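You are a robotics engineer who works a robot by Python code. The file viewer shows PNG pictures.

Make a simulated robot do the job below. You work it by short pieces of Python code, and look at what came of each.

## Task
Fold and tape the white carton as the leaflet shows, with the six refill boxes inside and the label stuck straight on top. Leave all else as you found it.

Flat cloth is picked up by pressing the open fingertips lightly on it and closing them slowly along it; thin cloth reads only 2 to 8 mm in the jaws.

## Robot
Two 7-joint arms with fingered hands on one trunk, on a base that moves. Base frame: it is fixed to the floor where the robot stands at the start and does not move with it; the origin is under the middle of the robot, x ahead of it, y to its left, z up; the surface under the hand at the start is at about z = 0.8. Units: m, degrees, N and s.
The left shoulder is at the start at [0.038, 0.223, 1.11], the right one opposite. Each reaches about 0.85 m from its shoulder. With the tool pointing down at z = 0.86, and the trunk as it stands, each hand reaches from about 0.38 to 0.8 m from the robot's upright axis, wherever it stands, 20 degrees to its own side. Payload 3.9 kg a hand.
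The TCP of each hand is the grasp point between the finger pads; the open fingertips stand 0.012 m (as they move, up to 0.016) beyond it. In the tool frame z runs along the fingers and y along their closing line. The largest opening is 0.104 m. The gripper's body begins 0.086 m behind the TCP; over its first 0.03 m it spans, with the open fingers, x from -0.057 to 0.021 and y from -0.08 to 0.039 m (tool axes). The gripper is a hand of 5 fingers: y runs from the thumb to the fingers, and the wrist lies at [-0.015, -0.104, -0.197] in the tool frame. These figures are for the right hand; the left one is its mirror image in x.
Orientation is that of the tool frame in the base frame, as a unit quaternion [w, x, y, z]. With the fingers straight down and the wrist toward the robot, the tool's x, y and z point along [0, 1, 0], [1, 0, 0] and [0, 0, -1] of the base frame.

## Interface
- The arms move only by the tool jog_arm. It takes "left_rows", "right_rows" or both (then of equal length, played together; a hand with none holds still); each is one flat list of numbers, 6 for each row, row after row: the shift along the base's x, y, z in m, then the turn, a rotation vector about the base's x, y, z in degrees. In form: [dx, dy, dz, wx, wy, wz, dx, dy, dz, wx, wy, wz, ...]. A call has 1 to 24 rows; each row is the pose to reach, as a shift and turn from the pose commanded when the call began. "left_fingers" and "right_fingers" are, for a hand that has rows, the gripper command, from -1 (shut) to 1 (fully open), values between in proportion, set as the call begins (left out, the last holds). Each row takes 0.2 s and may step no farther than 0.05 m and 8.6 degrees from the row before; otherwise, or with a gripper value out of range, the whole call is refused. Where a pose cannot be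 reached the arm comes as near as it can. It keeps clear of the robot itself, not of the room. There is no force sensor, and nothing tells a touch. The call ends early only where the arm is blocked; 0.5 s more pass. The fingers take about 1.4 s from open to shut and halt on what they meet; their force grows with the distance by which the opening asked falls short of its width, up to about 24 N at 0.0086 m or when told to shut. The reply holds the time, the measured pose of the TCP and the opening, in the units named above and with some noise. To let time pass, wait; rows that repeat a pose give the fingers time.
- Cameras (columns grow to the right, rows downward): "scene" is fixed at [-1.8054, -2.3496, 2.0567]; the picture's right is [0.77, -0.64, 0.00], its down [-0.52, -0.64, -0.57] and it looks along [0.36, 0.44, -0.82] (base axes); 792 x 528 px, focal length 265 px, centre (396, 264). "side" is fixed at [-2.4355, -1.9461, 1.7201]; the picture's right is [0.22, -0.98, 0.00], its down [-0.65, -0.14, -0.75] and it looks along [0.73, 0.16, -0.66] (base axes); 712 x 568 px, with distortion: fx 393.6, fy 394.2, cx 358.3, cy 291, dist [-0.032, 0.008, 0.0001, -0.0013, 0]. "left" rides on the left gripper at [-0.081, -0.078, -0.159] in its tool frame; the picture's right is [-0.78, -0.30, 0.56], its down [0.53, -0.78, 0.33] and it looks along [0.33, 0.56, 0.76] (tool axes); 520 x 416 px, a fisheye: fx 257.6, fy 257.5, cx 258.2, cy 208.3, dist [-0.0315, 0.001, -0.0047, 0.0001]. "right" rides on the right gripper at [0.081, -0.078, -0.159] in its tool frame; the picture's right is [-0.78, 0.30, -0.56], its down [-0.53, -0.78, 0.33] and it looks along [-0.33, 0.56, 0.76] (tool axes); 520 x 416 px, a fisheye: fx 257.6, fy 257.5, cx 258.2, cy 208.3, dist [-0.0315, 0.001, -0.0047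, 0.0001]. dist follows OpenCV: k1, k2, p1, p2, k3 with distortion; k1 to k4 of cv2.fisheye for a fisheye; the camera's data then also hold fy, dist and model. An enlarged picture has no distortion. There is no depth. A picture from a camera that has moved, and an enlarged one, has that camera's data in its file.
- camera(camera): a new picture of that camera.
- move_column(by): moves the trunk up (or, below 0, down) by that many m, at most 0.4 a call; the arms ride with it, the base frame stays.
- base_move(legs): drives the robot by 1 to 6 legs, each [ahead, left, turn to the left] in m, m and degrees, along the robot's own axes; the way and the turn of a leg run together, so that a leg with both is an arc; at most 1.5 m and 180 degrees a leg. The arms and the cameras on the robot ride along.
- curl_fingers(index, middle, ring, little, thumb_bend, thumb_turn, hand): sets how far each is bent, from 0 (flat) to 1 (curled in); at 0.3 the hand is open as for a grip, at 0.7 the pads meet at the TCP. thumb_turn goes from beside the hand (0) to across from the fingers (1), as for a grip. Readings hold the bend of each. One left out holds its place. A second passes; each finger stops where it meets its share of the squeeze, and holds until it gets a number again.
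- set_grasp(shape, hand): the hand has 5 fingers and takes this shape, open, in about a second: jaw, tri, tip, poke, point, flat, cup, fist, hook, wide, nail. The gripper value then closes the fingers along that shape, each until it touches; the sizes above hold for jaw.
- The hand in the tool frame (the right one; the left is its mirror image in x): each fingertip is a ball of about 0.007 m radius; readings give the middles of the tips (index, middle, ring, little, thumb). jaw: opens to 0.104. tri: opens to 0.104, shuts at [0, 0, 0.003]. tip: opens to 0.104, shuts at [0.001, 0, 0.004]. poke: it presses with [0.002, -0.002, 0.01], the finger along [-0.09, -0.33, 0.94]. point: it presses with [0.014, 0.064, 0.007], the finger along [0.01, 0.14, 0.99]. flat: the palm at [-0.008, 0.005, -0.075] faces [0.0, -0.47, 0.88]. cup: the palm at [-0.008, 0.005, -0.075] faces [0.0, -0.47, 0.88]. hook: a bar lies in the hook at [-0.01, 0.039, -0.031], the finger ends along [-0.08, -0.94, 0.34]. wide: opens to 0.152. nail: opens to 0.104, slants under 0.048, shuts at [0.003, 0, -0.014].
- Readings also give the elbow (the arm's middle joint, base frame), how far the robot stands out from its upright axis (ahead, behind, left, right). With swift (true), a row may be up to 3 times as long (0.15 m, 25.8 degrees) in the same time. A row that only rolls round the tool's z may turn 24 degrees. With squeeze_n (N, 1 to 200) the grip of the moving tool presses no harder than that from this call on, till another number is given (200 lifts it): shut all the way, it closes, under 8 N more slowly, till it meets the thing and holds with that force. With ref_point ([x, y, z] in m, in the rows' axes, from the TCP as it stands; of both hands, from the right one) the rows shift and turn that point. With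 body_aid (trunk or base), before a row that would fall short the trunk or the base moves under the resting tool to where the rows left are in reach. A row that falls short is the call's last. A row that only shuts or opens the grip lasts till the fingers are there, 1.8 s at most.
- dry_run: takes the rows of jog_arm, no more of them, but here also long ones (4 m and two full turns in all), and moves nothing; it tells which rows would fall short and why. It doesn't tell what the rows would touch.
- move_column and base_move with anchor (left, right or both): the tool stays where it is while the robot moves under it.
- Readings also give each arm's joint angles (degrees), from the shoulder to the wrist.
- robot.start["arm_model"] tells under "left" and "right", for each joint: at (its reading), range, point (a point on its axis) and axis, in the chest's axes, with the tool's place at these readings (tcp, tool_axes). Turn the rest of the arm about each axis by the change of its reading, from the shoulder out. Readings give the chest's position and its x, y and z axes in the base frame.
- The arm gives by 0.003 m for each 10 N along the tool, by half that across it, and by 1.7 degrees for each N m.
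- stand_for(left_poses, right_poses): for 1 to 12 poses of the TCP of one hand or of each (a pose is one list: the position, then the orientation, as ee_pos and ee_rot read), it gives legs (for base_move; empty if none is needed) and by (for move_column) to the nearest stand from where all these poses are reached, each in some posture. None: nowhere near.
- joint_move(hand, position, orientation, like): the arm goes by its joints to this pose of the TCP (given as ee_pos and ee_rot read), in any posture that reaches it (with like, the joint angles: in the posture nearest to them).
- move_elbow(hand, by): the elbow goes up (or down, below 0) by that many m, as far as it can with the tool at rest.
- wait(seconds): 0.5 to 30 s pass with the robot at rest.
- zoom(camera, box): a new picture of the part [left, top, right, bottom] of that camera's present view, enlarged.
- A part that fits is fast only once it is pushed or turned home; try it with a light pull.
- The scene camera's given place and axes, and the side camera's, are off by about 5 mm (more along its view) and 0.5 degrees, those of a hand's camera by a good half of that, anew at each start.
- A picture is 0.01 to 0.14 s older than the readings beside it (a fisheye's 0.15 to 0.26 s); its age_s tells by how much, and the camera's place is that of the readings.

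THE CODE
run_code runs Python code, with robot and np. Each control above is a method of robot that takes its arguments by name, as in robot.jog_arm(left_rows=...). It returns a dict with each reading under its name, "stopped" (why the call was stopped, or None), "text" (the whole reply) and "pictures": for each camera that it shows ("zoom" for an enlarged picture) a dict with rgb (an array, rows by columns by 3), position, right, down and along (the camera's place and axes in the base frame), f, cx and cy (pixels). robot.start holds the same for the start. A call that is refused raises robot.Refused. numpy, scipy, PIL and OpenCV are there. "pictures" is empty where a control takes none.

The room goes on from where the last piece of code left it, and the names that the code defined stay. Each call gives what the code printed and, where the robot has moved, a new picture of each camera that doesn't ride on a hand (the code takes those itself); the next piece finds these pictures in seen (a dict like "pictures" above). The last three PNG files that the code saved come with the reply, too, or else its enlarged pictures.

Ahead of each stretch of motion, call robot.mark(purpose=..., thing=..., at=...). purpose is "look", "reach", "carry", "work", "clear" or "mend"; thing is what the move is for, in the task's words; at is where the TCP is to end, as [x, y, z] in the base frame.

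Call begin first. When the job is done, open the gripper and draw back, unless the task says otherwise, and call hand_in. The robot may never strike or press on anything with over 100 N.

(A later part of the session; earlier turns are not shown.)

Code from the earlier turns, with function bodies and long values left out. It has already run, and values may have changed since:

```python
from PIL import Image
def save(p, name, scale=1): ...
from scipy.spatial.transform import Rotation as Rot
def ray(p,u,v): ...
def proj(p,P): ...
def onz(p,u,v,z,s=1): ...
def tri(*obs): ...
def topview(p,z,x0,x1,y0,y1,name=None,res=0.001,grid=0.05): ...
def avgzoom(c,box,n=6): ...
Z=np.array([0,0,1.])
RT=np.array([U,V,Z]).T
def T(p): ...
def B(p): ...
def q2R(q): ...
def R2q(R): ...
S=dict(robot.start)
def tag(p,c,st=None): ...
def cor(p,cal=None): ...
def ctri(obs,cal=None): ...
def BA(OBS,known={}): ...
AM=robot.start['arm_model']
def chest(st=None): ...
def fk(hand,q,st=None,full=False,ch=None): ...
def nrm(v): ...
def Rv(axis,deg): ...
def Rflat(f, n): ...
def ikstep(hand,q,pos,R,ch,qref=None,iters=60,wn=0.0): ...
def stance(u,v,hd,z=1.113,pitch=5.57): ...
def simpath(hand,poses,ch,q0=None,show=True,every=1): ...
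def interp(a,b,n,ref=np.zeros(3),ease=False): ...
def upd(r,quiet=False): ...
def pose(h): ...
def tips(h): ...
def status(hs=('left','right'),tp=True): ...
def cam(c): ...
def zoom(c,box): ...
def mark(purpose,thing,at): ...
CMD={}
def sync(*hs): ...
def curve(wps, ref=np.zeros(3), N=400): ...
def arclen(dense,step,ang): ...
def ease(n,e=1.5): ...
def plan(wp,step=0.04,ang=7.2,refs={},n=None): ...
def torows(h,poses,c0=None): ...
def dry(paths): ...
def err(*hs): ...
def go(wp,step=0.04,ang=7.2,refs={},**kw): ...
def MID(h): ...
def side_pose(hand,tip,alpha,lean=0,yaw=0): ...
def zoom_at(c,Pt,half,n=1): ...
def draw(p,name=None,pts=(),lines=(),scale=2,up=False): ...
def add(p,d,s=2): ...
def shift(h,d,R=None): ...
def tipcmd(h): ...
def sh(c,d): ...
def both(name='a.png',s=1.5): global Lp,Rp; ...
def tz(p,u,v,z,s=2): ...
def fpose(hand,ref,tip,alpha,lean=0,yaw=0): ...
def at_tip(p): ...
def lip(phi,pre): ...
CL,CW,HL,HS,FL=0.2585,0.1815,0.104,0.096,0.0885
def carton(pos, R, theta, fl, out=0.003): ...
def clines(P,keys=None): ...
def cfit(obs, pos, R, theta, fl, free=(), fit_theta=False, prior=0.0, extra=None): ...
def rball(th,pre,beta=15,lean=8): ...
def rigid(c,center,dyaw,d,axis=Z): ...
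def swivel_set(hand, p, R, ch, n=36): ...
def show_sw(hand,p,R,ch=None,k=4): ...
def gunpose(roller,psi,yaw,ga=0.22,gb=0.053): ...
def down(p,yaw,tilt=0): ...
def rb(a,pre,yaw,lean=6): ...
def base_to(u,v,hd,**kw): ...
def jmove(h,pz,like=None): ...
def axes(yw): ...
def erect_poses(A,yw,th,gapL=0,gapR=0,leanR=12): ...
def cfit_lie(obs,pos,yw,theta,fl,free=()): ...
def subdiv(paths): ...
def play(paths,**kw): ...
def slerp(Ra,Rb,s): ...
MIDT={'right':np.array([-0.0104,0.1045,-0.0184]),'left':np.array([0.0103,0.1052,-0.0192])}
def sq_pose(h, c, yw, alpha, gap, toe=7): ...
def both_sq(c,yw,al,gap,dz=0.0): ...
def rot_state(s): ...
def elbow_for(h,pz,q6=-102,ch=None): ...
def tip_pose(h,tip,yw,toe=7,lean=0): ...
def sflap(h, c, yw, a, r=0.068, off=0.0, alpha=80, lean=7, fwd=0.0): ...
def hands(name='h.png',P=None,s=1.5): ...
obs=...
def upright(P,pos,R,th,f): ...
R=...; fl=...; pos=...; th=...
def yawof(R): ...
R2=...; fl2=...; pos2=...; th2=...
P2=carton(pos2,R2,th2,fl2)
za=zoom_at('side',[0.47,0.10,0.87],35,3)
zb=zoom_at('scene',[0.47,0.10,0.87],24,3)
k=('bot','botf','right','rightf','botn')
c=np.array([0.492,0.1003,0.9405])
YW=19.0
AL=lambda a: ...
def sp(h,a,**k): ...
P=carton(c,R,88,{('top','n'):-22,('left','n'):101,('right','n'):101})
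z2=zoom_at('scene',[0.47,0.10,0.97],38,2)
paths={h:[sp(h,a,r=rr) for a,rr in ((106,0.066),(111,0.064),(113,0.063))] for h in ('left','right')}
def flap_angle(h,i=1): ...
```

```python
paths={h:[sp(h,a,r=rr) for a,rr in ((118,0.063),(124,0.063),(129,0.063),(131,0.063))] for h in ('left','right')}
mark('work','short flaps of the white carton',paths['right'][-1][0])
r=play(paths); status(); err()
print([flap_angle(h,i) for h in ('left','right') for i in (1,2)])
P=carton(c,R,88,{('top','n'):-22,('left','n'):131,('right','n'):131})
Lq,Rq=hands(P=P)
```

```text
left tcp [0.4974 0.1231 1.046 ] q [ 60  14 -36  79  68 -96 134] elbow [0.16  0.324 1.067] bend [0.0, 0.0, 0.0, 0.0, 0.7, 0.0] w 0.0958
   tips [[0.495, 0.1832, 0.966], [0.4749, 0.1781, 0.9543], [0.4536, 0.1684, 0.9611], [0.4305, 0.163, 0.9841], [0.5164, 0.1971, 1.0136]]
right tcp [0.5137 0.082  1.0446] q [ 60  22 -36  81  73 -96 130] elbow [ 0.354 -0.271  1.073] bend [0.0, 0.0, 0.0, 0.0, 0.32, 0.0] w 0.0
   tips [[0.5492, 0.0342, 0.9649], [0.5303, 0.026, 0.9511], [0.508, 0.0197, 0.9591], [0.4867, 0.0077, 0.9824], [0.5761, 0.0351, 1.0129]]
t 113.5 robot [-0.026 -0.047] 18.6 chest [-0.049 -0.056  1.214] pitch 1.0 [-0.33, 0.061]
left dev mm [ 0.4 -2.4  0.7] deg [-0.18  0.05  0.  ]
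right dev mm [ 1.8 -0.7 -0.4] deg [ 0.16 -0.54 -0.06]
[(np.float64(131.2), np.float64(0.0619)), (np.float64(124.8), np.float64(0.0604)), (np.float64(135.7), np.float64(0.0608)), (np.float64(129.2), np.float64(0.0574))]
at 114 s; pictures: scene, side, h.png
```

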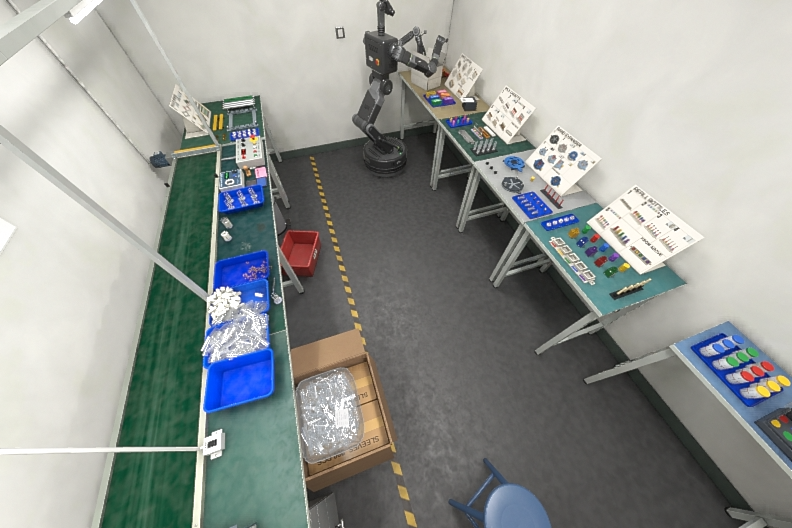

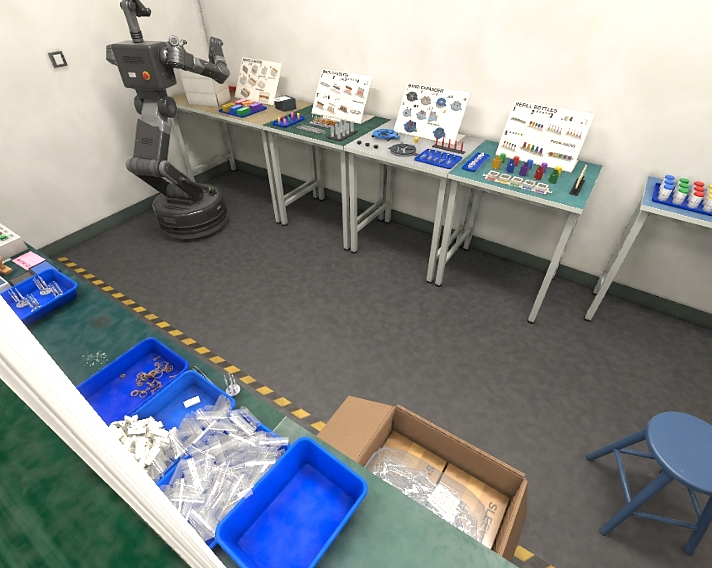

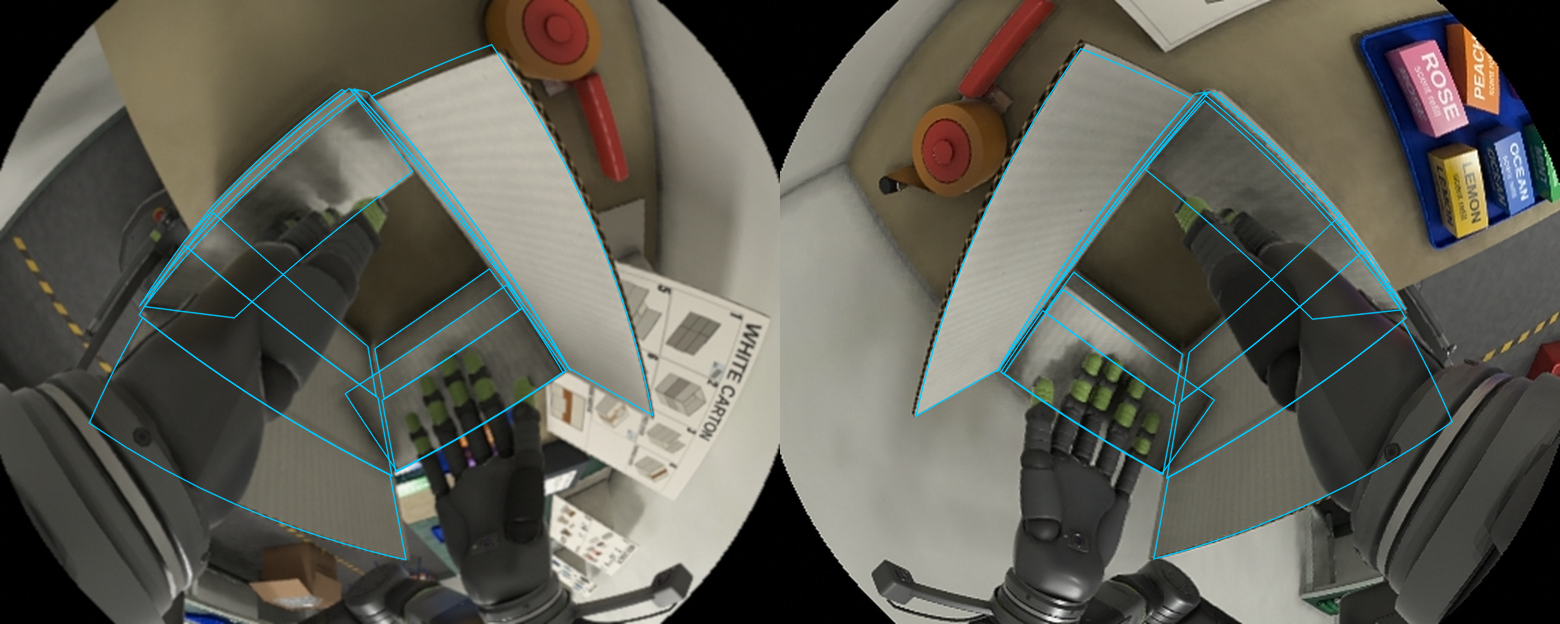

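```python
print(S['stands out'], AM['left']['range'], AM['right']['range'])
def segd(p0,p1,q0,q1,n=12):
    a=np.linspace(p0,p1,n); d=q1-q0; t=np.clip((a-q0)@d/max(d@d,1e-9),0,1); return np.linalg.norm(a-(q0+t[:,None]*d),axis=1).min()
def caps(h,q,ch,shape='jaw'):
    p,R,Pj,_=fk(h,q,full=True,ch=ch); p=T(p); R=RT.T@R; Pj=np.array([T(x) for x in Pj]); m=np.array([1 if h=='right' else -1,1,1.])
    t=lambda *v:p+R@(np.array(v)*m)
    out={'upper':(Pj[1],Pj[3],0.06),'elbow':(Pj[3],Pj[3],0.07),'fore':(Pj[3],Pj[5],0.045),'wrist':(Pj[5],t(-0.015,-0.04,-0.11),0.042),'cam':(t(0.081,-0.078,-0.159),t(0.03,-0.08,-0.165),0.022)}
    out['palm']=(t(-0.015,-0.04,-0.11),t(-0.015,0.02,-0.075),0.04)
    if shape=='flat': out['fing']=(t(-0.015,0.02,-0.07),t(-0.012,0.085,-0.03),0.028)
    else: out['fing']=(t(-0.017,0.035,-0.065),t(-0.015,0.035,-0.02),0.025); out['thumb']=(t(0,-0.045,-0.08),t(0,-0.035,-0.005),0.012)
    return out
def capd(A,Bc):
    return min((round(segd(a[0],a[1],b[0],b[1])-a[2]-b[2],3),ka,kb) for ka,a in A.items() for kb,b in Bc.items())
def boxd(A,cc,yw,half,skip=()):
    e1,e2=axes(yw); out=[]
    for k,(p0,p1,r) in A.items():
        if k in skip: continue
        a=np.linspace(p0,p1,14)-cc; l=np.abs(np.stack([a@e1,a@e2,a[:,2]],1))-half
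        out.append((round(float((np.linalg.norm(np.maximum(l,0),axis=1)+np.minimum(l.max(1),0)).min()-r),3),k))
    return min(out)
def sim2(paths,ch=None,q0=None,shapes={},every=1,extra=None):
    ch=ch or chest(); q={h:np.array((q0 or {}).get(h,S[h+'_joint angles']),float) for h in ('left','right')}
    n=len(next(iter(paths.values())))
    for i in range(n):
        s=''
        for h in paths:
            q[h],e=ikstep(h,q[h],B(paths[h][i][0]),RT@paths[h][i][1],ch); Pj=fk(h,q[h],full=True,ch=ch)[2]
            s+='%s %s e%.3f el%s '%(h[0],np.round(q[h]).astype(int),e,T(Pj[3]).round(2))
        if i%every==0 or i==n-1:
            Cs={h:caps(h,q[h],ch,shapes.get(h,'jaw')) for h in q}; d=capd(Cs['left'],Cs['right'])
            print(i,s,'| %.3f %s-%s'%d, extra(Cs,i) if extra else '')
    return q
JO=np.array([[0.006,0.059,0.003],[-0.011,0.059,0.004],[-0.028,0.06,0],[-0.043,0.057,-0.019],[0,-0.06,0.002]]); JS=np.array([[0.006,0.007,0.004],[-0.011,0.007,0.004],[-0.027,0.008,0],[-0.042,0.01,-0.012],[0,-0.008,0.003]])
def jawtips(h,w):
    t=w/0.104; J=JS*(1-t)+JO*t; J[:,2]+=0.003*4*t*(1-t); return J*np.array([1 if h=='right' else -1,1,1])
FLT={'right':np.array([[0.0112,0.0945,-0.0205],[-0.0104,0.1045,-0.0184],[-0.033,0.096,-0.021],[-0.0548,0.0745,-0.035]]),'left':np.array([[-0.0112,0.0945,-0.0205],[0.0103,0.1052,-0.0192],[0.033,0.096,-0.021],[0.0548,0.0745,-0.035]])}
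def lflap(R,tp,c,yw,side,a,x,r,off=0.0,ri=1):
    # pose in which the foremost of the tips tp (tool frame) touches the long flap (side +1 far, -1 near) folded by a; tip ri at x along, r from the hinge
    e1,e2=axes(yw); o=side*e2; hinge=np.array(c)+o*(CW/2+0.0015)+Z*HL/2
    ar=np.radians(a); dv=Z*np.cos(ar)-o*np.sin(ar); nf=o*np.cos(ar)+Z*np.sin(ar)
    rel=(tp-tp[ri])@R.T; ok=(r+rel@dv)<FL+0.004; lo=(rel@nf)[ok].min()
    return hinge+x*e1+dv*r+nf*(0.0015+0.0068+off-lo)-R@tp[ri],R
def Rhold(yw,dyaw=-15,lean=15,tilt=0):
    e1,e2=axes(yw); return Rv(Z,dyaw)@Rv(-e2,lean)@down([0,0,0],yw,tilt)[1]
def Rpat(yw,dyaw,alpha):
    f=Rv(Z,yw+dyaw)@np.array([np.cos(np.radians(alpha)),0,-np.sin(np.radians(alpha))]); n=Rv(Z,yw+dyaw)@np.array([-np.sin(np.radians(alpha)),0,-np.cos(np.radians(alpha))])
    return Rflat(f,n)
e1,e2=axes(YW); RLh=Rhold(YW); print('wrist rel',(RLh@np.array([0.015,-0.104,-0.197]))@np.array([e1,e2,Z]).T)
JT=jawtips('left',0.056); print(((JT@RLh.T)@np.array([e1,e2,Z]).T).round(4))
RRp=Rpat(YW,35,42); print((((FLT['right']-FLT['right'][1])@RRp.T)@np.array([e1,e2,Z]).T).round(4))
```

```text
[0.609, 0.348, 0.366, 0.412] [[-66.0, 170.0], [-23.0, 147.0], [-147.0, 147.0], [2.0, 144.0], [-164.0, 164.0], [-115.0, 115.0], [-172.0, 172.0]] [[-66.0, 170.0], [-23.0, 147.0], [-147.0, 147.0], [2.0, 144.0], [-164.0, 164.0], [-115.0, 115.0], [-172.0, 172.0]]
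wrist rel [-0.0902 -0.0835  0.1864]
[[ 0.0163  0.0319 -0.0047]
 [ 0.0005  0.0361 -0.0096]
 [-0.0156  0.0415 -0.01  ]
 [-0.0337  0.0456  0.0013]
 [-0.008  -0.0351 -0.0053]]
[[-0.0124 -0.0199  0.0045]
 [ 0.      0.      0.    ]
 [ 0.0229  0.0067  0.0046]
 [ 0.0508  0.0049  0.0234]]
at 114 s; pictures: none, as the robot has not moved
```

```python
def cp(x,y,z,cc=None,yw=None):
    a,b=axes(YW if yw is None else yw); q=(c if cc is None else cc); return np.array([q[0],q[1],0])+x*a+y*b+z*Z
def cl(p,cc=None,yw=None):
    a,b=axes(YW if yw is None else yw); q=(c if cc is None else cc); d=np.asarray(p)-np.array([q[0],q[1],0]); return np.stack([d@a,d@b,d[...,2]],-1)
XL=-0.06; XR=0.012
def Lfar(a,tilt,off=0.0,r=0.058): return lflap(Rhold(YW,tilt=tilt),JT[:4],c,YW,1,a,XL,r,off)
def Rnear(b,off=0.0,r=0.068): return lflap(RRp,FLT['right'],c,YW,-1,b,XR,r,off)
Rl0=CMD['left'][1]; Rr0=CMD['right'][1]; RLpre=Rhold(YW,tilt=3)
def atp(h,ref,p,R): return (np.array(p)-R@ref,R)
sl=lambda A,Bm,t: Rot.from_rotvec(t*Rot.from_matrix(Bm@A.T).as_rotvec()).as_matrix()@A
wl=[sp('left',112,r=0.063),sp('left',88,r=0.063),atp('left',MIDT['left'],cp(-0.072,0.02,1.045),sl(sp('left',88)[1],RLpre,0.12)),atp('left',MIDT['left'],cp(-0.06,0.07,1.105),sl(sp('left',88)[1],RLpre,0.5)),(cp(XL,0.075,1.115),RLpre)]
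wr=[sp('right',112,r=0.063),sp('right',88,r=0.063),atp('right',MIDT['right'],cp(0.078,0.01,1.045),sl(sp('right',88)[1],RRp,0.12)),atp('right',MIDT['right'],cp(0.075,-0.03,1.108),sl(sp('right',88)[1],RRp,0.5)),atp('right',MIDT['right'],cp(0.05,-0.115,1.108),RRp)]
pa=plan({'left':wl,'right':wr},step=0.03,ang=7)
def exl(Cs,i): return 'L%s R%s'%(cl(Cs['left']['fing'][1]).round(2),cl(Cs['right']['fing'][1]).round(2))
q1=sim2(pa,shapes={'left':'flat','right':'flat'},every=2,extra=exl)
sched=[(-22,0,0),(-10,12,-3),(5,27,-6),(20,42,-9),(33,52,-10),(46,61,-10),(60,72,-8),(74,82,-3),(85,88,1),(91,91,3.5)]
pf={'left':[Lfar(-22,0,0.014)]+[Lfar(a,t) for a,b,t in sched],'right':[Rnear(0,0.012)]+[Rnear(b) for a,b,t in sched]}
def exf(Cs,i): return 'thumb %s'%(cl(pf['left'][i][0]+pf['left'][i][1]@JT[4]).round(3))
q2=sim2(pf,q0=q1,shapes={'right':'flat'},extra=exf)
```

```text
0 l [ 61  14 -36  81  67 -96 135] e0.000 el[0.16 0.32 1.07] r [ 61  22 -36  83  72 -96 132] e0.000 el[ 0.35 -0.27  1.07]  | 0.095 fing-fing L[-0.08  0.01  0.98] R[0.08 0.01 0.99]
2 l [ 63  15 -36  89  65 -96 138] e0.000 el[0.16 0.33 1.08] r [ 63  23 -35  91  72 -97 133] e0.000 el[ 0.36 -0.28  1.09]  | 0.089 fing-fing L[-0.07  0.    1.03] R[0.07 0.   1.04]
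4 l [ 68  15 -38  89  65 -99 131] e0.000 el[0.18 0.33 1.1 ] r [  68   24  -36   91   75 -102  122] e0.000 el[ 0.37 -0.28  1.11]  | 0.101 fing-fing L[-0.07  0.01  1.07] R[0.08 0.   1.07]
6 l [ 71  15 -40  89  65 -99 121] e0.000 el[0.18 0.34 1.12] r [  70   25  -37   94   77 -105  113] e0.000 el[ 0.37 -0.28  1.12]  | 0.106 fing-fing L[-0.07  0.02  1.08] R[ 0.09 -0.01  1.09]
8 l [ 73  16 -42  89  64 -99 112] e0.000 el[0.18 0.34 1.13] r [  72   26  -38   98   80 -108  104] e0.000 el[ 0.37 -0.29  1.13]  | 0.108 cam-cam L[-0.07  0.04  1.1 ] R[ 0.08 -0.02  1.11]
10 l [ 75  16 -45  89  63 -98 102] e0.000 el[0.19 0.34 1.14] r [  73   28  -38  102   81 -110   95] e0.000 el[ 0.38 -0.3   1.14]  | 0.085 cam-cam L[-0.07  0.05  1.11] R[ 0.08 -0.04  1.12]
12 l [ 77  16 -47  89  62 -96  93] e0.000 el[0.19 0.34 1.15] r [  74   29  -39  107   83 -112   86] e0.000 el[ 0.38 -0.3   1.15]  | 0.078 cam-cam L[-0.06  0.06  1.13] R[ 0.08 -0.05  1.13]
14 l [ 78  17 -50  88  61 -93  82] e0.000 el[0.19 0.34 1.16] r [  75   30  -40  111   83 -114   76] e0.000 el[ 0.38 -0.31  1.15]  | 0.098 cam-cam L[-0.06  0.08  1.14] R[ 0.07 -0.07  1.14]
16 l [ 79  18 -51  85  59 -89  68] e0.000 el[0.18 0.35 1.16] r [  75   32  -40  116   83 -114   66] e0.000 el[ 0.37 -0.32  1.15]  | 0.129 palm-fing L[-0.06  0.1   1.14] R[ 0.07 -0.08  1.14]
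18 l [ 80  19 -53  81  59 -83  54] e0.000 el[0.18 0.35 1.16] r [  74   34  -41  122   83 -114   56] e0.000 el[ 0.37 -0.33  1.15]  | 0.145 cam-palm L[-0.06  0.13  1.15] R[ 0.06 -0.1   1.13]
20 l [ 80  19 -54  77  59 -78  41] e0.000 el[0.18 0.36 1.16] r [  73   36  -41  128   82 -113   46] e0.000 el[ 0.37 -0.34  1.14]  | 0.162 cam-palm L[-0.06  0.16  1.15] R[ 0.06 -0.12  1.13]
21 l [ 80  19 -55  76  59 -76  38] e0.000 el[0.18 0.36 1.16] r [  72   37  -41  129   82 -113   44] e0.000 el[ 0.37 -0.35  1.14]  | 0.166 cam-palm L[-0.06  0.16  1.15] R[ 0.06 -0.13  1.12]
0 l [ 76  16 -56  65  59 -70  30] e0.000 el[0.19 0.34 1.14] r [  68   32  -49  131   73 -110   48] e0.000 el[ 0.36 -0.32  1.11]  | 0.169 cam-fing thumb [-0.068  0.069  1.04 ]
1 l [ 75  18 -56  70  59 -71  33] e0.000 el[0.18 0.35 1.14] r [  68   32  -49  129   72 -109   46] e0.000 el[ 0.36 -0.32  1.11]  | 0.152 cam-palm thumb [-0.068  0.056  1.045]
2 l [ 77  17 -56  69  61 -75  33] e0.000 el[0.18 0.35 1.15] r [  68   32  -49  125   71 -108   43] e0.000 el[ 0.37 -0.32  1.12]  | 0.138 thumb-fing thumb [-0.069  0.045  1.055]
3 l [ 77  18 -56  71  63 -79  33] e0.000 el[0.18 0.35 1.15] r [  68   32  -50  122   70 -107   40] e0.000 el[ 0.37 -0.32  1.12]  | 0.110 thumb-fing thumb [-0.07   0.029  1.063]
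4 l [ 78  18 -56  72  65 -82  34] e0.000 el[0.18 0.35 1.15] r [  68   31  -50  118   68 -105   36] e0.000 el[ 0.37 -0.32  1.11]  | 0.087 thumb-fing thumb [-0.071  0.013  1.066]
5 l [ 77  19 -56  76  65 -83  36] e0.000 el[0.18 0.35 1.15] r [  67   31  -51  116   67 -103   35] e0.000 el[ 0.36 -0.32  1.11]  | 0.073 thumb-fing thumb [-0.071 -0.001  1.062]
6 l [ 75  21 -56  80  65 -83  38] e0.000 el[0.17 0.36 1.14] r [  66   31  -52  115   65 -102   33] e0.000 el[ 0.36 -0.32  1.11]  | 0.065 thumb-fing thumb [-0.071 -0.013  1.055]
7 l [ 73  23 -57  85  62 -82  41] e0.000 el[0.16 0.37 1.13] r [  65   32  -52  114   64 -100   32] e0.000 el[ 0.36 -0.32  1.1 ]  | 0.059 thumb-fing thumb [-0.071 -0.024  1.043]
8 l [ 69  26 -57  93  57 -78  46] e0.000 el[0.14 0.38 1.11] r [ 64  32 -53 113  63 -99  31] e0.000 el[ 0.36 -0.32  1.1 ]  | 0.055 thumb-fing thumb [-0.069 -0.032  1.024]
9 l [ 66  28 -58  97  52 -74  49] e0.000 el[0.13 0.39 1.1 ] r [ 64  32 -54 113  62 -98  31] e0.000 el[ 0.36 -0.32  1.09]  | 0.053 thumb-fing thumb [-0.068 -0.036  1.009]
10 l [ 64  29 -58 100  48 -72  51] e0.000 el[0.12 0.39 1.09] r [ 63  32 -54 113  62 -97  31] e0.000 el[ 0.36 -0.32  1.09]  | 0.053 thumb-fing thumb [-0.067 -0.037  1.   ]
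at 114 s; pictures: none, as the robot has not moved
```

```python
for dy,al in ((35,25),(50,28),(50,38),(65,30),(20,25)):
    RRp=Rpat(YW,dy,al); print('---',dy,al,(((FLT['right']-FLT['right'][1])@RRp.T)@np.array([e1,e2,Z]).T).round(3).tolist())
    wr=[sp('right',112,r=0.063),sp('right',88,r=0.063),atp('right',MIDT['right'],cp(0.078,0.01,1.045),sl(sp('right',88)[1],RRp,0.2)),atp('right',MIDT['right'],cp(0.075,-0.03,1.108),sl(sp('right',88)[1],RRp,0.6)),atp('right',MIDT['right'],cp(0.05,-0.115,1.108),RRp)]
    pr=plan({'right':wr},step=0.03,ang=7)['right']+[Rnear(0,0.012)]+[Rnear(b) for a,b,t in sched]
    simpath('right',pr,chest(),every=6)
```

```text
--- 35 25 [[-0.012, -0.021, 0.002], [0.0, 0.0, 0.0], [0.023, 0.006, 0.002], [0.054, 0.0, 0.015]]
0 [ 61  22 -36  83  72 -96 132] err 0.000 elbow [ 0.355 -0.27   1.072] wrist [ 0.519 -0.063  1.221]
6 [  67   27  -39   99   72 -100  114] err 0.000 elbow [ 0.366 -0.294  1.106] wrist [ 0.449 -0.074  1.296]
12 [  69   34  -41  116   74 -102   86] err 0.000 elbow [ 0.365 -0.335  1.124] wrist [ 0.375 -0.102  1.318]
18 [ 66  44 -41 135  72 -98  56] err 0.000 elbow [ 0.345 -0.389  1.125] wrist [ 0.3   -0.144  1.297]
24 [ 58  43 -50 138  55 -90  43] err 0.000 elbow [ 0.334 -0.384  1.09 ] wrist [ 0.285 -0.12   1.229]
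30 [ 54  42 -54 125  49 -79  33] err 0.000 elbow [ 0.325 -0.381  1.069] wrist [ 0.347 -0.099  1.178]
32 [ 53  42 -54 124  48 -77  33] err 0.000 elbow [ 0.322 -0.382  1.064] wrist [ 0.349 -0.098  1.167]
--- 50 28 [[-0.006, -0.023, 0.002], [0.0, 0.0, 0.0], [0.021, 0.012, 0.003], [0.052, 0.015, 0.017]]
0 [ 61  22 -36  83  72 -96 132] err 0.000 elbow [ 0.355 -0.27   1.072] wrist [ 0.519 -0.063  1.221]
6 [ 65  27 -37  98  74 -99 112] err 0.000 elbow [ 0.363 -0.299  1.099] wrist [ 0.46  -0.084  1.29 ]
12 [  66   35  -37  111   78 -100   80] err 0.000 elbow [ 0.359 -0.341  1.112] wrist [ 0.41  -0.119  1.312]
18 [ 64  43 -35 124  81 -98  46] err 0.000 elbow [ 0.344 -0.385  1.115] wrist [ 0.359 -0.155  1.312]
24 [ 52  46 -39 137  69 -89  23] err 0.000 elbow [ 0.317 -0.405  1.078] wrist [ 0.305 -0.149  1.239]
30 [ 53  41 -43 119  66 -83  10] err 0.000 elbow [ 0.326 -0.379  1.069] wrist [ 0.389 -0.12   1.214]
34 [ 50  40 -44 115  63 -79   6] err 0.000 elbow [ 0.318 -0.379  1.055] wrist [ 0.402 -0.116  1.178]
--- 50 38 [[-0.007, -0.023, 0.004], [0.0, 0.0, 0.0], [0.021, 0.012, 0.004], [0.049, 0.017, 0.022]]
0 [ 61  22 -36  83  72 -96 132] err 0.000 elbow [ 0.355 -0.27   1.072] wrist [ 0.519 -0.063  1.221]
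6 [  66   26  -37   95   76 -101  110] err 0.000 elbow [ 0.366 -0.292  1.104] wrist [ 0.473 -0.082  1.295]
12 [  70   32  -37  105   82 -106   78] err 0.000 elbow [ 0.368 -0.322  1.125] wrist [ 0.432 -0.107  1.329]
18 [  70   38  -37  117   85 -108   46] err 0.000 elbow [ 0.362 -0.352  1.132] wrist [ 0.38  -0.131  1.338]
24 [  61   39  -42  132   75 -102   27] err 0.000 elbow [ 0.346 -0.362  1.096] wrist [ 0.315 -0.118  1.273]
30 [ 61  35 -46 113  69 -96  12] err 0.000 elbow [ 0.35  -0.343  1.091] wrist [ 0.402 -0.088  1.247]
34 [ 58  35 -47 110  66 -91   8] err 0.000 elbow [ 0.343 -0.345  1.076] wrist [ 0.415 -0.084  1.212]
--- 65 30 [[-0.0, -0.024, 0.002], [0.0, 0.0, 0.0], [0.017, 0.017, 0.003], [0.045, 0.028, 0.018]]
0 [ 61  22 -36  83  72 -96 132] err 0.000 elbow [ 0.355 -0.27   1.072] wrist [ 0.52  -0.063  1.22 ]
6 [ 64  28 -35  98  76 -98 108] err 0.000 elbow [ 0.361 -0.304  1.094] wrist [ 0.467 -0.095  1.285]
12 [ 63  36 -33 108  83 -99  71] err 0.000 elbow [ 0.354 -0.348  1.103] wrist [ 0.434 -0.137  1.305]
18 [ 62  42 -30 115  87 -99  33] err 0.000 elbow [ 0.343 -0.381  1.107] wrist [ 0.407 -0.168  1.313]
24 [ 56  46 -28 122  88 -96  -3] err 0.000 elbow [ 0.324 -0.408  1.096] wrist [ 0.383 -0.186  1.294]
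30 [ 55  38 -37 110  77 -90 -11] err 0.000 elbow [ 0.333 -0.363  1.069] wrist [ 0.433 -0.129  1.233]
35 [ 51  36 -39 104  73 -85 -17] err 0.000 elbow [ 0.325 -0.359  1.052] wrist [ 0.456 -0.121  1.186]
--- 20 25 [[-0.017, -0.017, 0.002], [0.0, 0.0, 0.0], [0.024, -0.0, 0.002], [0.052, -0.014, 0.015]]
0 [ 61  22 -36  83  72 -96 132] err 0.000 elbow [ 0.355 -0.269  1.072] wrist [ 0.52  -0.063  1.22 ]
6 [  68   25  -40   99   71 -102  117] err 0.000 elbow [ 0.37  -0.285  1.113] wrist [ 0.446 -0.061  1.303]
12 [  73   31  -45  117   70 -107   95] err 0.000 elbow [ 0.374 -0.313  1.14 ] wrist [ 0.354 -0.075  1.327]
18 [  73   39  -51  141   64 -106   73] err 0.000 elbow [ 0.364 -0.355  1.144] wrist [ 0.253 -0.114  1.291]
24 [ 67  36 -63 136  47 -98  64] err 0.000 elbow [ 0.359 -0.339  1.112] wrist [ 0.264 -0.074  1.224]
30 [ 62  37 -67 127  39 -87  59] err 0.000 elbow [ 0.347 -0.349  1.088] wrist [ 0.306 -0.06   1.171]
31 [ 62  37 -68 127  38 -86  59] err 0.000 elbow [ 0.347 -0.349  1.087] wrist [ 0.306 -0.06   1.167]
at 114 s; pictures: none, as the robot has not moved
```

```python
RRp=Rpat(YW,45,29)
wr=[sp('right',112,r=0.063),sp('right',88,r=0.063),atp('right',MIDT['right'],cp(0.08,0.01,1.045),sl(sp('right',88)[1],RRp,0.16)),atp('right',MIDT['right'],cp(0.08,-0.025,1.112),sl(sp('right',88)[1],RRp,0.52)),atp('right',MIDT['right'],cp(0.05,-0.115,1.112),RRp)]
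# the first part (off the flaps) is played at the same pace by both hands
p0={h:[sp(h,a,r=0.063) for a in (124,110,92)] for h in ('left','right')}
keep=dict(CMD); CMD.update({h:p0[h][-1] for h in p0})
pa=plan({'left':wl[2:],'right':wr[2:]},step=0.04,ang=8.2); CMD.update(keep)
pa={h:p0[h]+pa[h] for h in pa}; print(len(pa['left']))
for i in range(0,len(pa['left']),2):
    print(i,[cl(pa[h][i][0]+FLT[h][[0,1,3]]@pa[h][i][1].T).round(3).tolist() for h in ('left','right')])
mark('reach','long flaps of the white carton',pa['right'][-1][0])
r=play(pa); status(); err()
P=carton(c,R,88,{('top','n'):-22,('left','n'):88,('right','n'):88})
Lq,Rq=hands(P=P)
z2=zoom_at('scene',[0.47,0.10,1.0],38,2); save(z2,'z2.png',1.3)
```

```text
22
0 [[[-0.072, 0.03, 0.973], [-0.074, 0.01, 0.96], [-0.077, -0.038, 0.99]], [[0.073, 0.03, 0.972], [0.074, 0.01, 0.96], [0.078, -0.038, 0.989]]]
2 [[[-0.065, 0.029, 1.009], [-0.067, 0.01, 0.995], [-0.07, -0.041, 1.018]], [[0.066, 0.029, 1.009], [0.067, 0.01, 0.995], [0.071, -0.041, 1.018]]]
4 [[[-0.066, 0.032, 1.046], [-0.071, 0.015, 1.03], [-0.077, -0.038, 1.05]], [[0.07, 0.028, 1.037], [0.074, 0.011, 1.021], [0.084, -0.041, 1.039]]]
6 [[[-0.064, 0.044, 1.074], [-0.072, 0.03, 1.057], [-0.085, -0.024, 1.07]], [[0.072, 0.022, 1.068], [0.081, 0.009, 1.051], [0.101, -0.042, 1.063]]]
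8 [[[-0.058, 0.056, 1.093], [-0.07, 0.045, 1.075], [-0.09, -0.007, 1.084]], [[0.071, 0.009, 1.092], [0.084, 0.001, 1.073], [0.113, -0.046, 1.081]]]
10 [[[-0.051, 0.066, 1.111], [-0.065, 0.06, 1.093], [-0.092, 0.01, 1.097]], [[0.067, -0.009, 1.113], [0.083, -0.011, 1.095], [0.121, -0.052, 1.1]]]
12 [[[-0.041, 0.075, 1.126], [-0.058, 0.073, 1.109], [-0.091, 0.028, 1.111]], [[0.062, -0.03, 1.129], [0.08, -0.026, 1.113], [0.125, -0.058, 1.117]]]
14 [[[-0.034, 0.09, 1.137], [-0.053, 0.093, 1.121], [-0.092, 0.052, 1.121]], [[0.057, -0.052, 1.138], [0.074, -0.042, 1.125], [0.125, -0.065, 1.129]]]
16 [[[-0.031, 0.112, 1.143], [-0.05, 0.119, 1.13], [-0.095, 0.085, 1.13]], [[0.05, -0.077, 1.139], [0.066, -0.062, 1.128], [0.12, -0.074, 1.135]]]
18 [[[-0.031, 0.136, 1.145], [-0.049, 0.148, 1.136], [-0.099, 0.121, 1.135]], [[0.044, -0.105, 1.131], [0.057, -0.086, 1.125], [0.112, -0.087, 1.136]]]
20 [[[-0.031, 0.16, 1.143], [-0.049, 0.175, 1.136], [-0.102, 0.155, 1.138]], [[0.042, -0.132, 1.118], [0.051, -0.11, 1.115], [0.104, -0.101, 1.131]]]
left tcp [0.5433 0.181  1.1152] q [ 79  19 -54  76  58 -77  38] elbow [0.176 0.355 1.163] bend [0.0, 0.0, 0.0, 0.0, 0.7, 0.0] w 0.0958
   tips [[0.6384, 0.1846, 1.1465], [0.6467, 0.2052, 1.1356], [0.6365, 0.2271, 1.1347], [0.6121, 0.249, 1.139], [0.5988, 0.159, 1.1729]]
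right tcp [ 0.342  -0.072   1.0954] q [ 63  50 -38 135  80 -92  28] elbow [ 0.327 -0.418  1.131] bend [0.0, 0.0, 0.0, 0.0, 0.32, 0.0] w 0.0
   tips [[0.374, 0.0197, 1.117], [0.3996, 0.0205, 1.1128], [0.4144, 0.0022, 1.1172], [0.4245, -0.0269, 1.1312], [0.3297, -0.0024, 1.1412]]
t 119.5 robot [-0.026 -0.047] 18.6 chest [-0.048 -0.056  1.218] pitch 0.9 [-0.33, 0.061]
left dev mm [-0.  -0.4  0.2] deg [ 0.03  0.22 -0.06]
right dev mm [-2.3  2.1  0. ] deg [-0.25  0.09  0.29]
at 120 s; pictures: scene, side, h.png, z2.png
```

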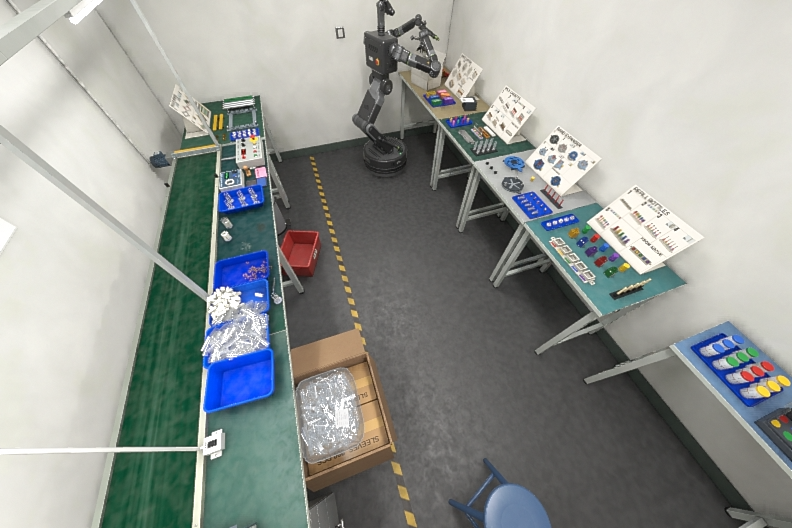

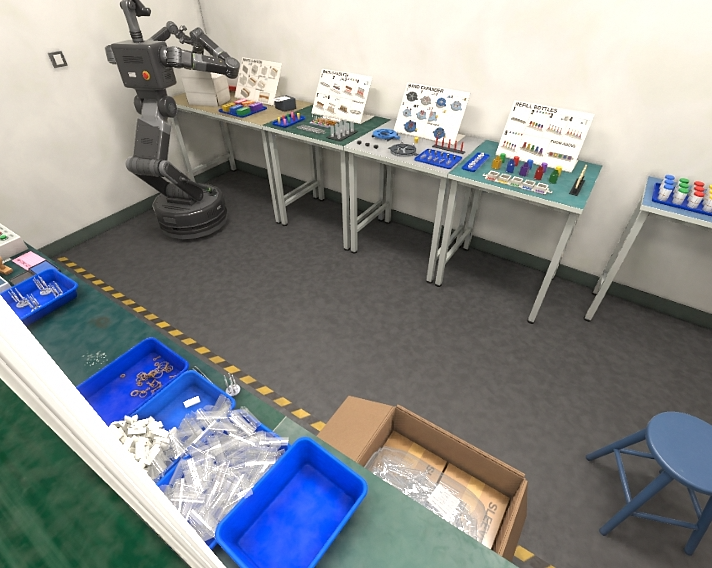

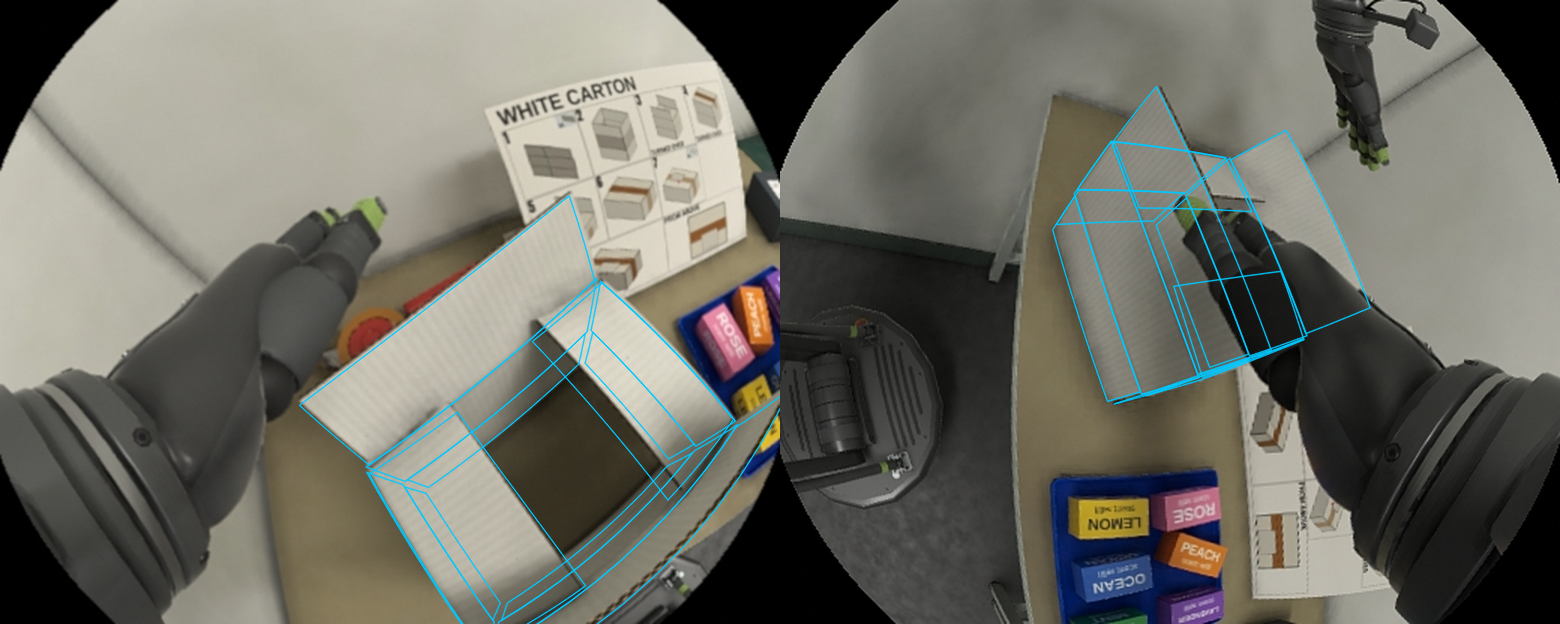

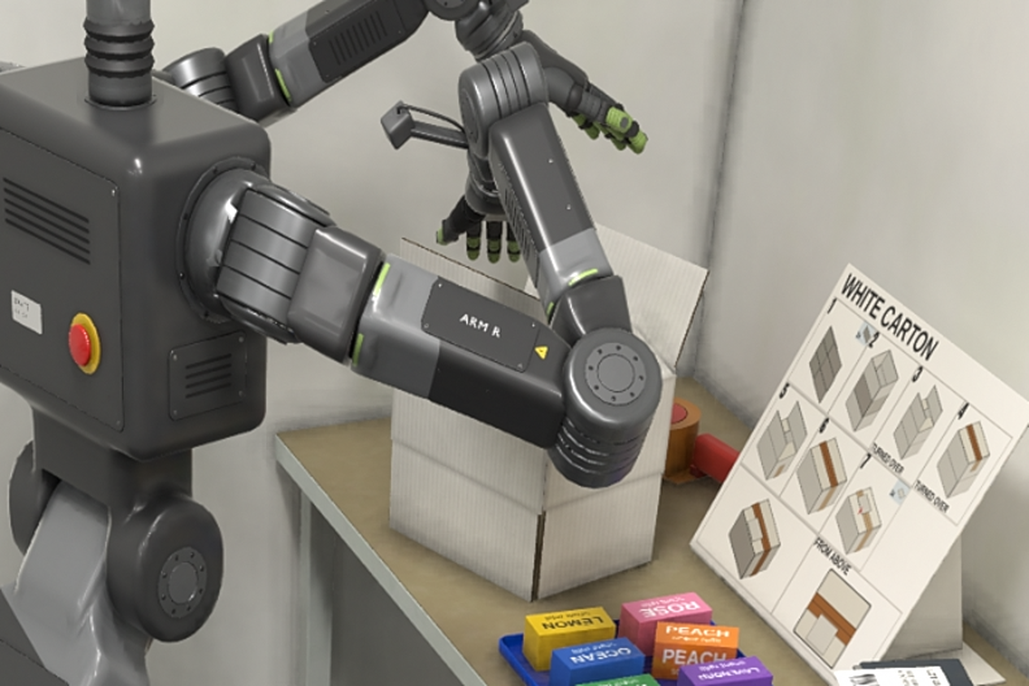

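```python
obs=[(Lq,448,404,1.5,'leftn',1),(Lq,531,320,1.5,'rightn',2),(Lq,570,196,1.5,'topn',1),(Lq,300,404,1.5,'topn',2),(Lq,601,282,1.5,'topn',0),(Lq,367,466,1.5,'topn',3),
(Rq,378,87,1.5,'botn',1),(Rq,506,131,1.5,'topn',2),(Rq,590,307,1.5,'topn',1),(Rq,485,201,1.5,'leftn',1),(Rq,273,229,1.5,'botf',1),(Rq,328,402,1.5,'botf',2),
(z2,401,237,1.3,'botn',1),(z2,389,526,1.3,'botf',1),(z2,533,598,1.3,'botf',2),(z2,651,560,1.3,'rightf',2),(z2,710,268,1.3,'topn',1)]
pos,R,th,fl=cfit(obs,c,R,88,{('top','n'):-22,('left','n'):85,('right','n'):85},free=[('top','n'),('left','n'),('right','n'),('bot','n')],fit_theta=True); print(yawof(R))
mark('reach','far long flap of the white carton',Lfar(-22,0,0.014)[0])
r=upd(robot.set_grasp(shape='jaw',hand='left')); status(('left',)); print(np.round(S['left_fingertips'],4).tolist())
```

```text
res mm [0.7 4.2 2.7 1.1 6.8 3.4 1.2 1.  1.7 1.7 1.5 0.2 1.3 1.4 4.3 1.7 2.7]
pos [0.4928 0.099  0.942 ] rot vs guess [-0.3  0.1 -0.1] theta 87.9 {('top', 'n'): np.float64(-21.9), ('left', 'n'): np.float64(72.9), ('right', 'n'): np.float64(72.4), ('bot', 'n'): np.float64(0.4)}
19.60757398985989
left tcp [0.5432 0.1808 1.1153] q [ 79  19 -54  76  58 -77  38] elbow [0.176 0.355 1.163] bend [0.3, 0.27, 0.25, 0.24, 0.32, 0.89] w 0.0985
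   tips [[0.6012, 0.1791, 1.1169], [0.6059, 0.1958, 1.1119], [0.6076, 0.2133, 1.1121], [0.5993, 0.2349, 1.1288], [0.4926, 0.1672, 1.1112]]
t 120.4 robot [-0.026 -0.047] 18.6 chest [-0.049 -0.056  1.218] pitch 0.9 [-0.33, 0.061]
[[-0.006, 0.0577, 0.0027], [0.0111, 0.0635, 0.0036], [0.0278, 0.0666, -0.0009], [0.0449, 0.0609, -0.0231], [-0.0086, -0.0517, 0.004]]
at 120 s; pictures: scene, side
```

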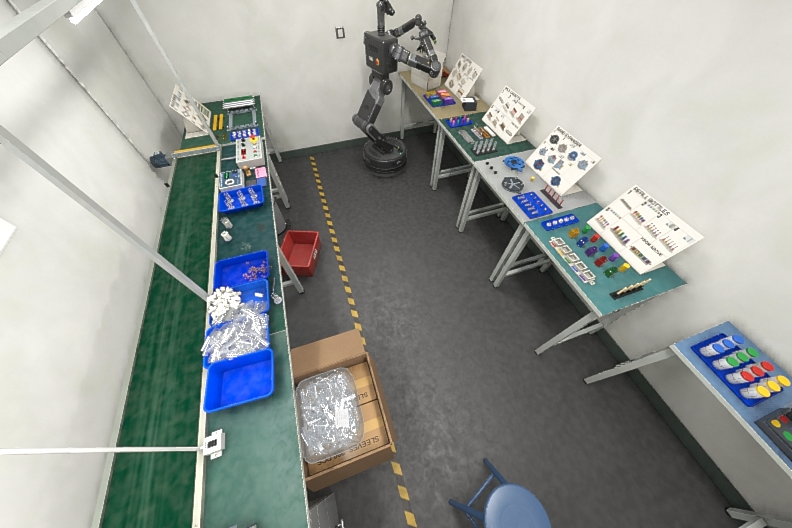

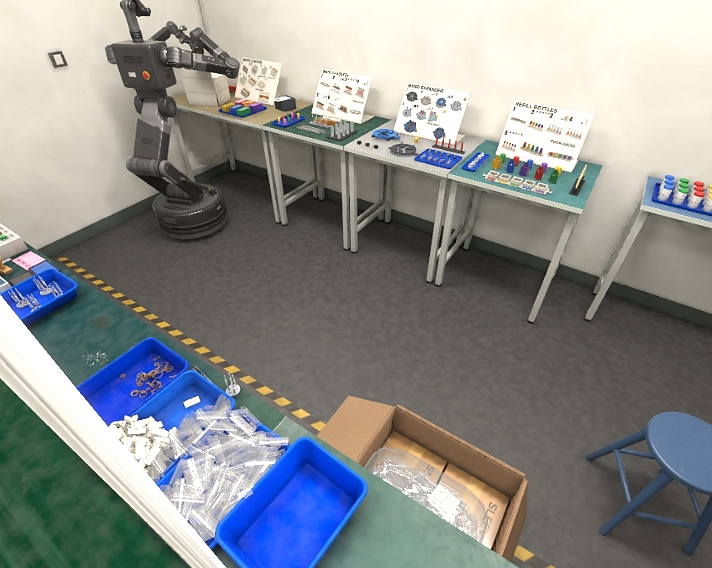

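```python
sync('right'); c=np.array([0.4926,0.0995,0.9408]); YW=19.6; e1,e2=axes(YW); RRp=Rpat(YW,45,29)
wl=[sh(Lfar(-22,2,0.02),[0,0,0.04]),Lfar(-22,0,0.016)]
wr=[sh(Rnear(0,0.022),0.018*e1+0.032*Z),Rnear(0,0.014)]
mark('reach','long flaps of the white carton',wl[-1][0])
r=go({'left':wl,'right':wr},step=0.018,left_fingers=0.08)
JT=np.array(S['left_fingertips']); print(JT.round(4).tolist(),S['left_grip_width']); err()
print(((JT@Rhold(YW,tilt=3.5).T)@np.array([e1,e2,Z]).T).round(4))
P=carton(pos,R,th,fl); Lq,Rq=hands(P=P)
```

```text
[[-0.0053, 0.0354, 0.0034], [0.011, 0.0356, 0.0039], [0.0278, 0.0361, 0.0003], [0.0423, 0.0379, -0.0123], [-0.0001, -0.0348, 0.0033]] 0.0568
left dev mm [-0.7 -0.3 -0.4] deg [-0.05  0.11  0.07]
right dev mm [2.1 0.6 0.2] deg [ 0.33  0.06 -0.16]
[[ 0.0145  0.0329  0.0002]
 [-0.0006  0.0372 -0.0045]
 [-0.0171  0.0419 -0.0054]
 [-0.0335  0.0474  0.0031]
 [-0.0075 -0.0337 -0.0052]]
at 122 s; pictures: scene, side, h.png
```

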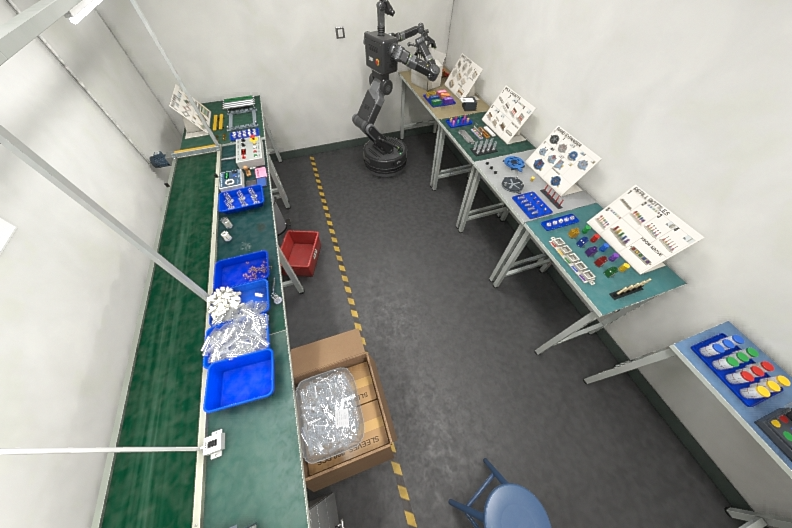

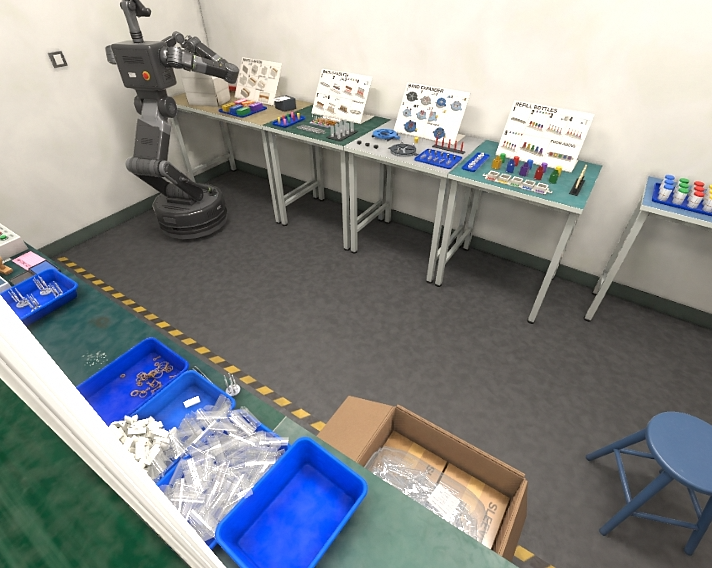

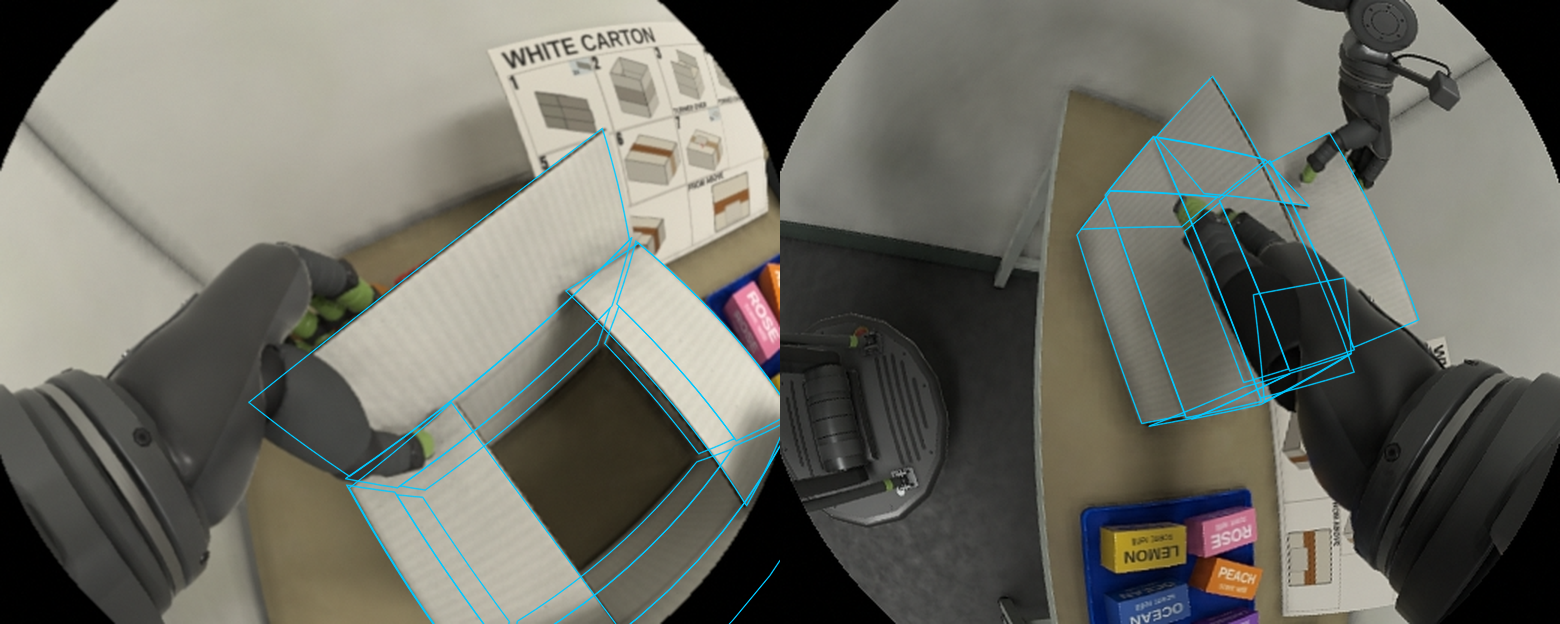

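```python
sync('right')
sc=[(-22,0,0),(-15,7,-1.5),(-6,16,-3.5),(2,24,-5.5),(6,28,-6)]
pf={'left':[Lfar(a,t) for a,b,t in sc],'right':[Rnear(b) for a,b,t in sc]}
mark('work','long flaps of the white carton',Lfar(90,3.5)[0])
r=play(pf); status(); err()
f2=dict(fl); f2.update({('top','n'):6,('bot','n'):28})
Lq,Rq=hands(P=carton(pos,R,th,f2))
z2=zoom_at('scene',[0.47,0.10,1.0],38,2); draw(z2,'z2.png',lines=clines(carton(pos,R,th,f2),('botf','rightf','bot','botn','topn')),scale=1.3);
```

```text
left tcp [0.5326 0.1833 1.0621] q [ 77  18 -55  72  61 -79  35] elbow [0.18  0.349 1.148] bend [0.43, 0.46, 0.48, 0.48, 0.48, 1.0] w 0.0612
   tips [[0.5743, 0.1809, 1.0551], [0.5687, 0.1967, 1.0517], [0.5656, 0.2127, 1.0512], [0.567, 0.23, 1.0595], [0.4967, 0.1797, 1.0624]]
right tcp [ 0.3696 -0.0281  1.0448] q [ 58  44 -45 129  67 -87  24] elbow [ 0.332 -0.388  1.094] bend [0.0, 0.0, 0.04, 0.0, 0.32, 0.0] w 0.0
   tips [[0.4005, 0.0636, 1.0677], [0.4261, 0.0647, 1.0639], [0.4366, 0.0432, 1.0619], [0.4507, 0.0165, 1.0814], [0.3561, 0.0409, 1.091]]
t 123.9 robot [-0.026 -0.047] 18.6 chest [-0.049 -0.057  1.215] pitch 1.0 [-0.33, 0.061]
left dev mm [1.9 5.8 0.2] deg [0.44 0.05 1.18]
right dev mm [-2.6 -1.2  1.1] deg [ 0.29 -0.74  0.21]
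at 124 s; pictures: scene, side, h.png, z2.png
```

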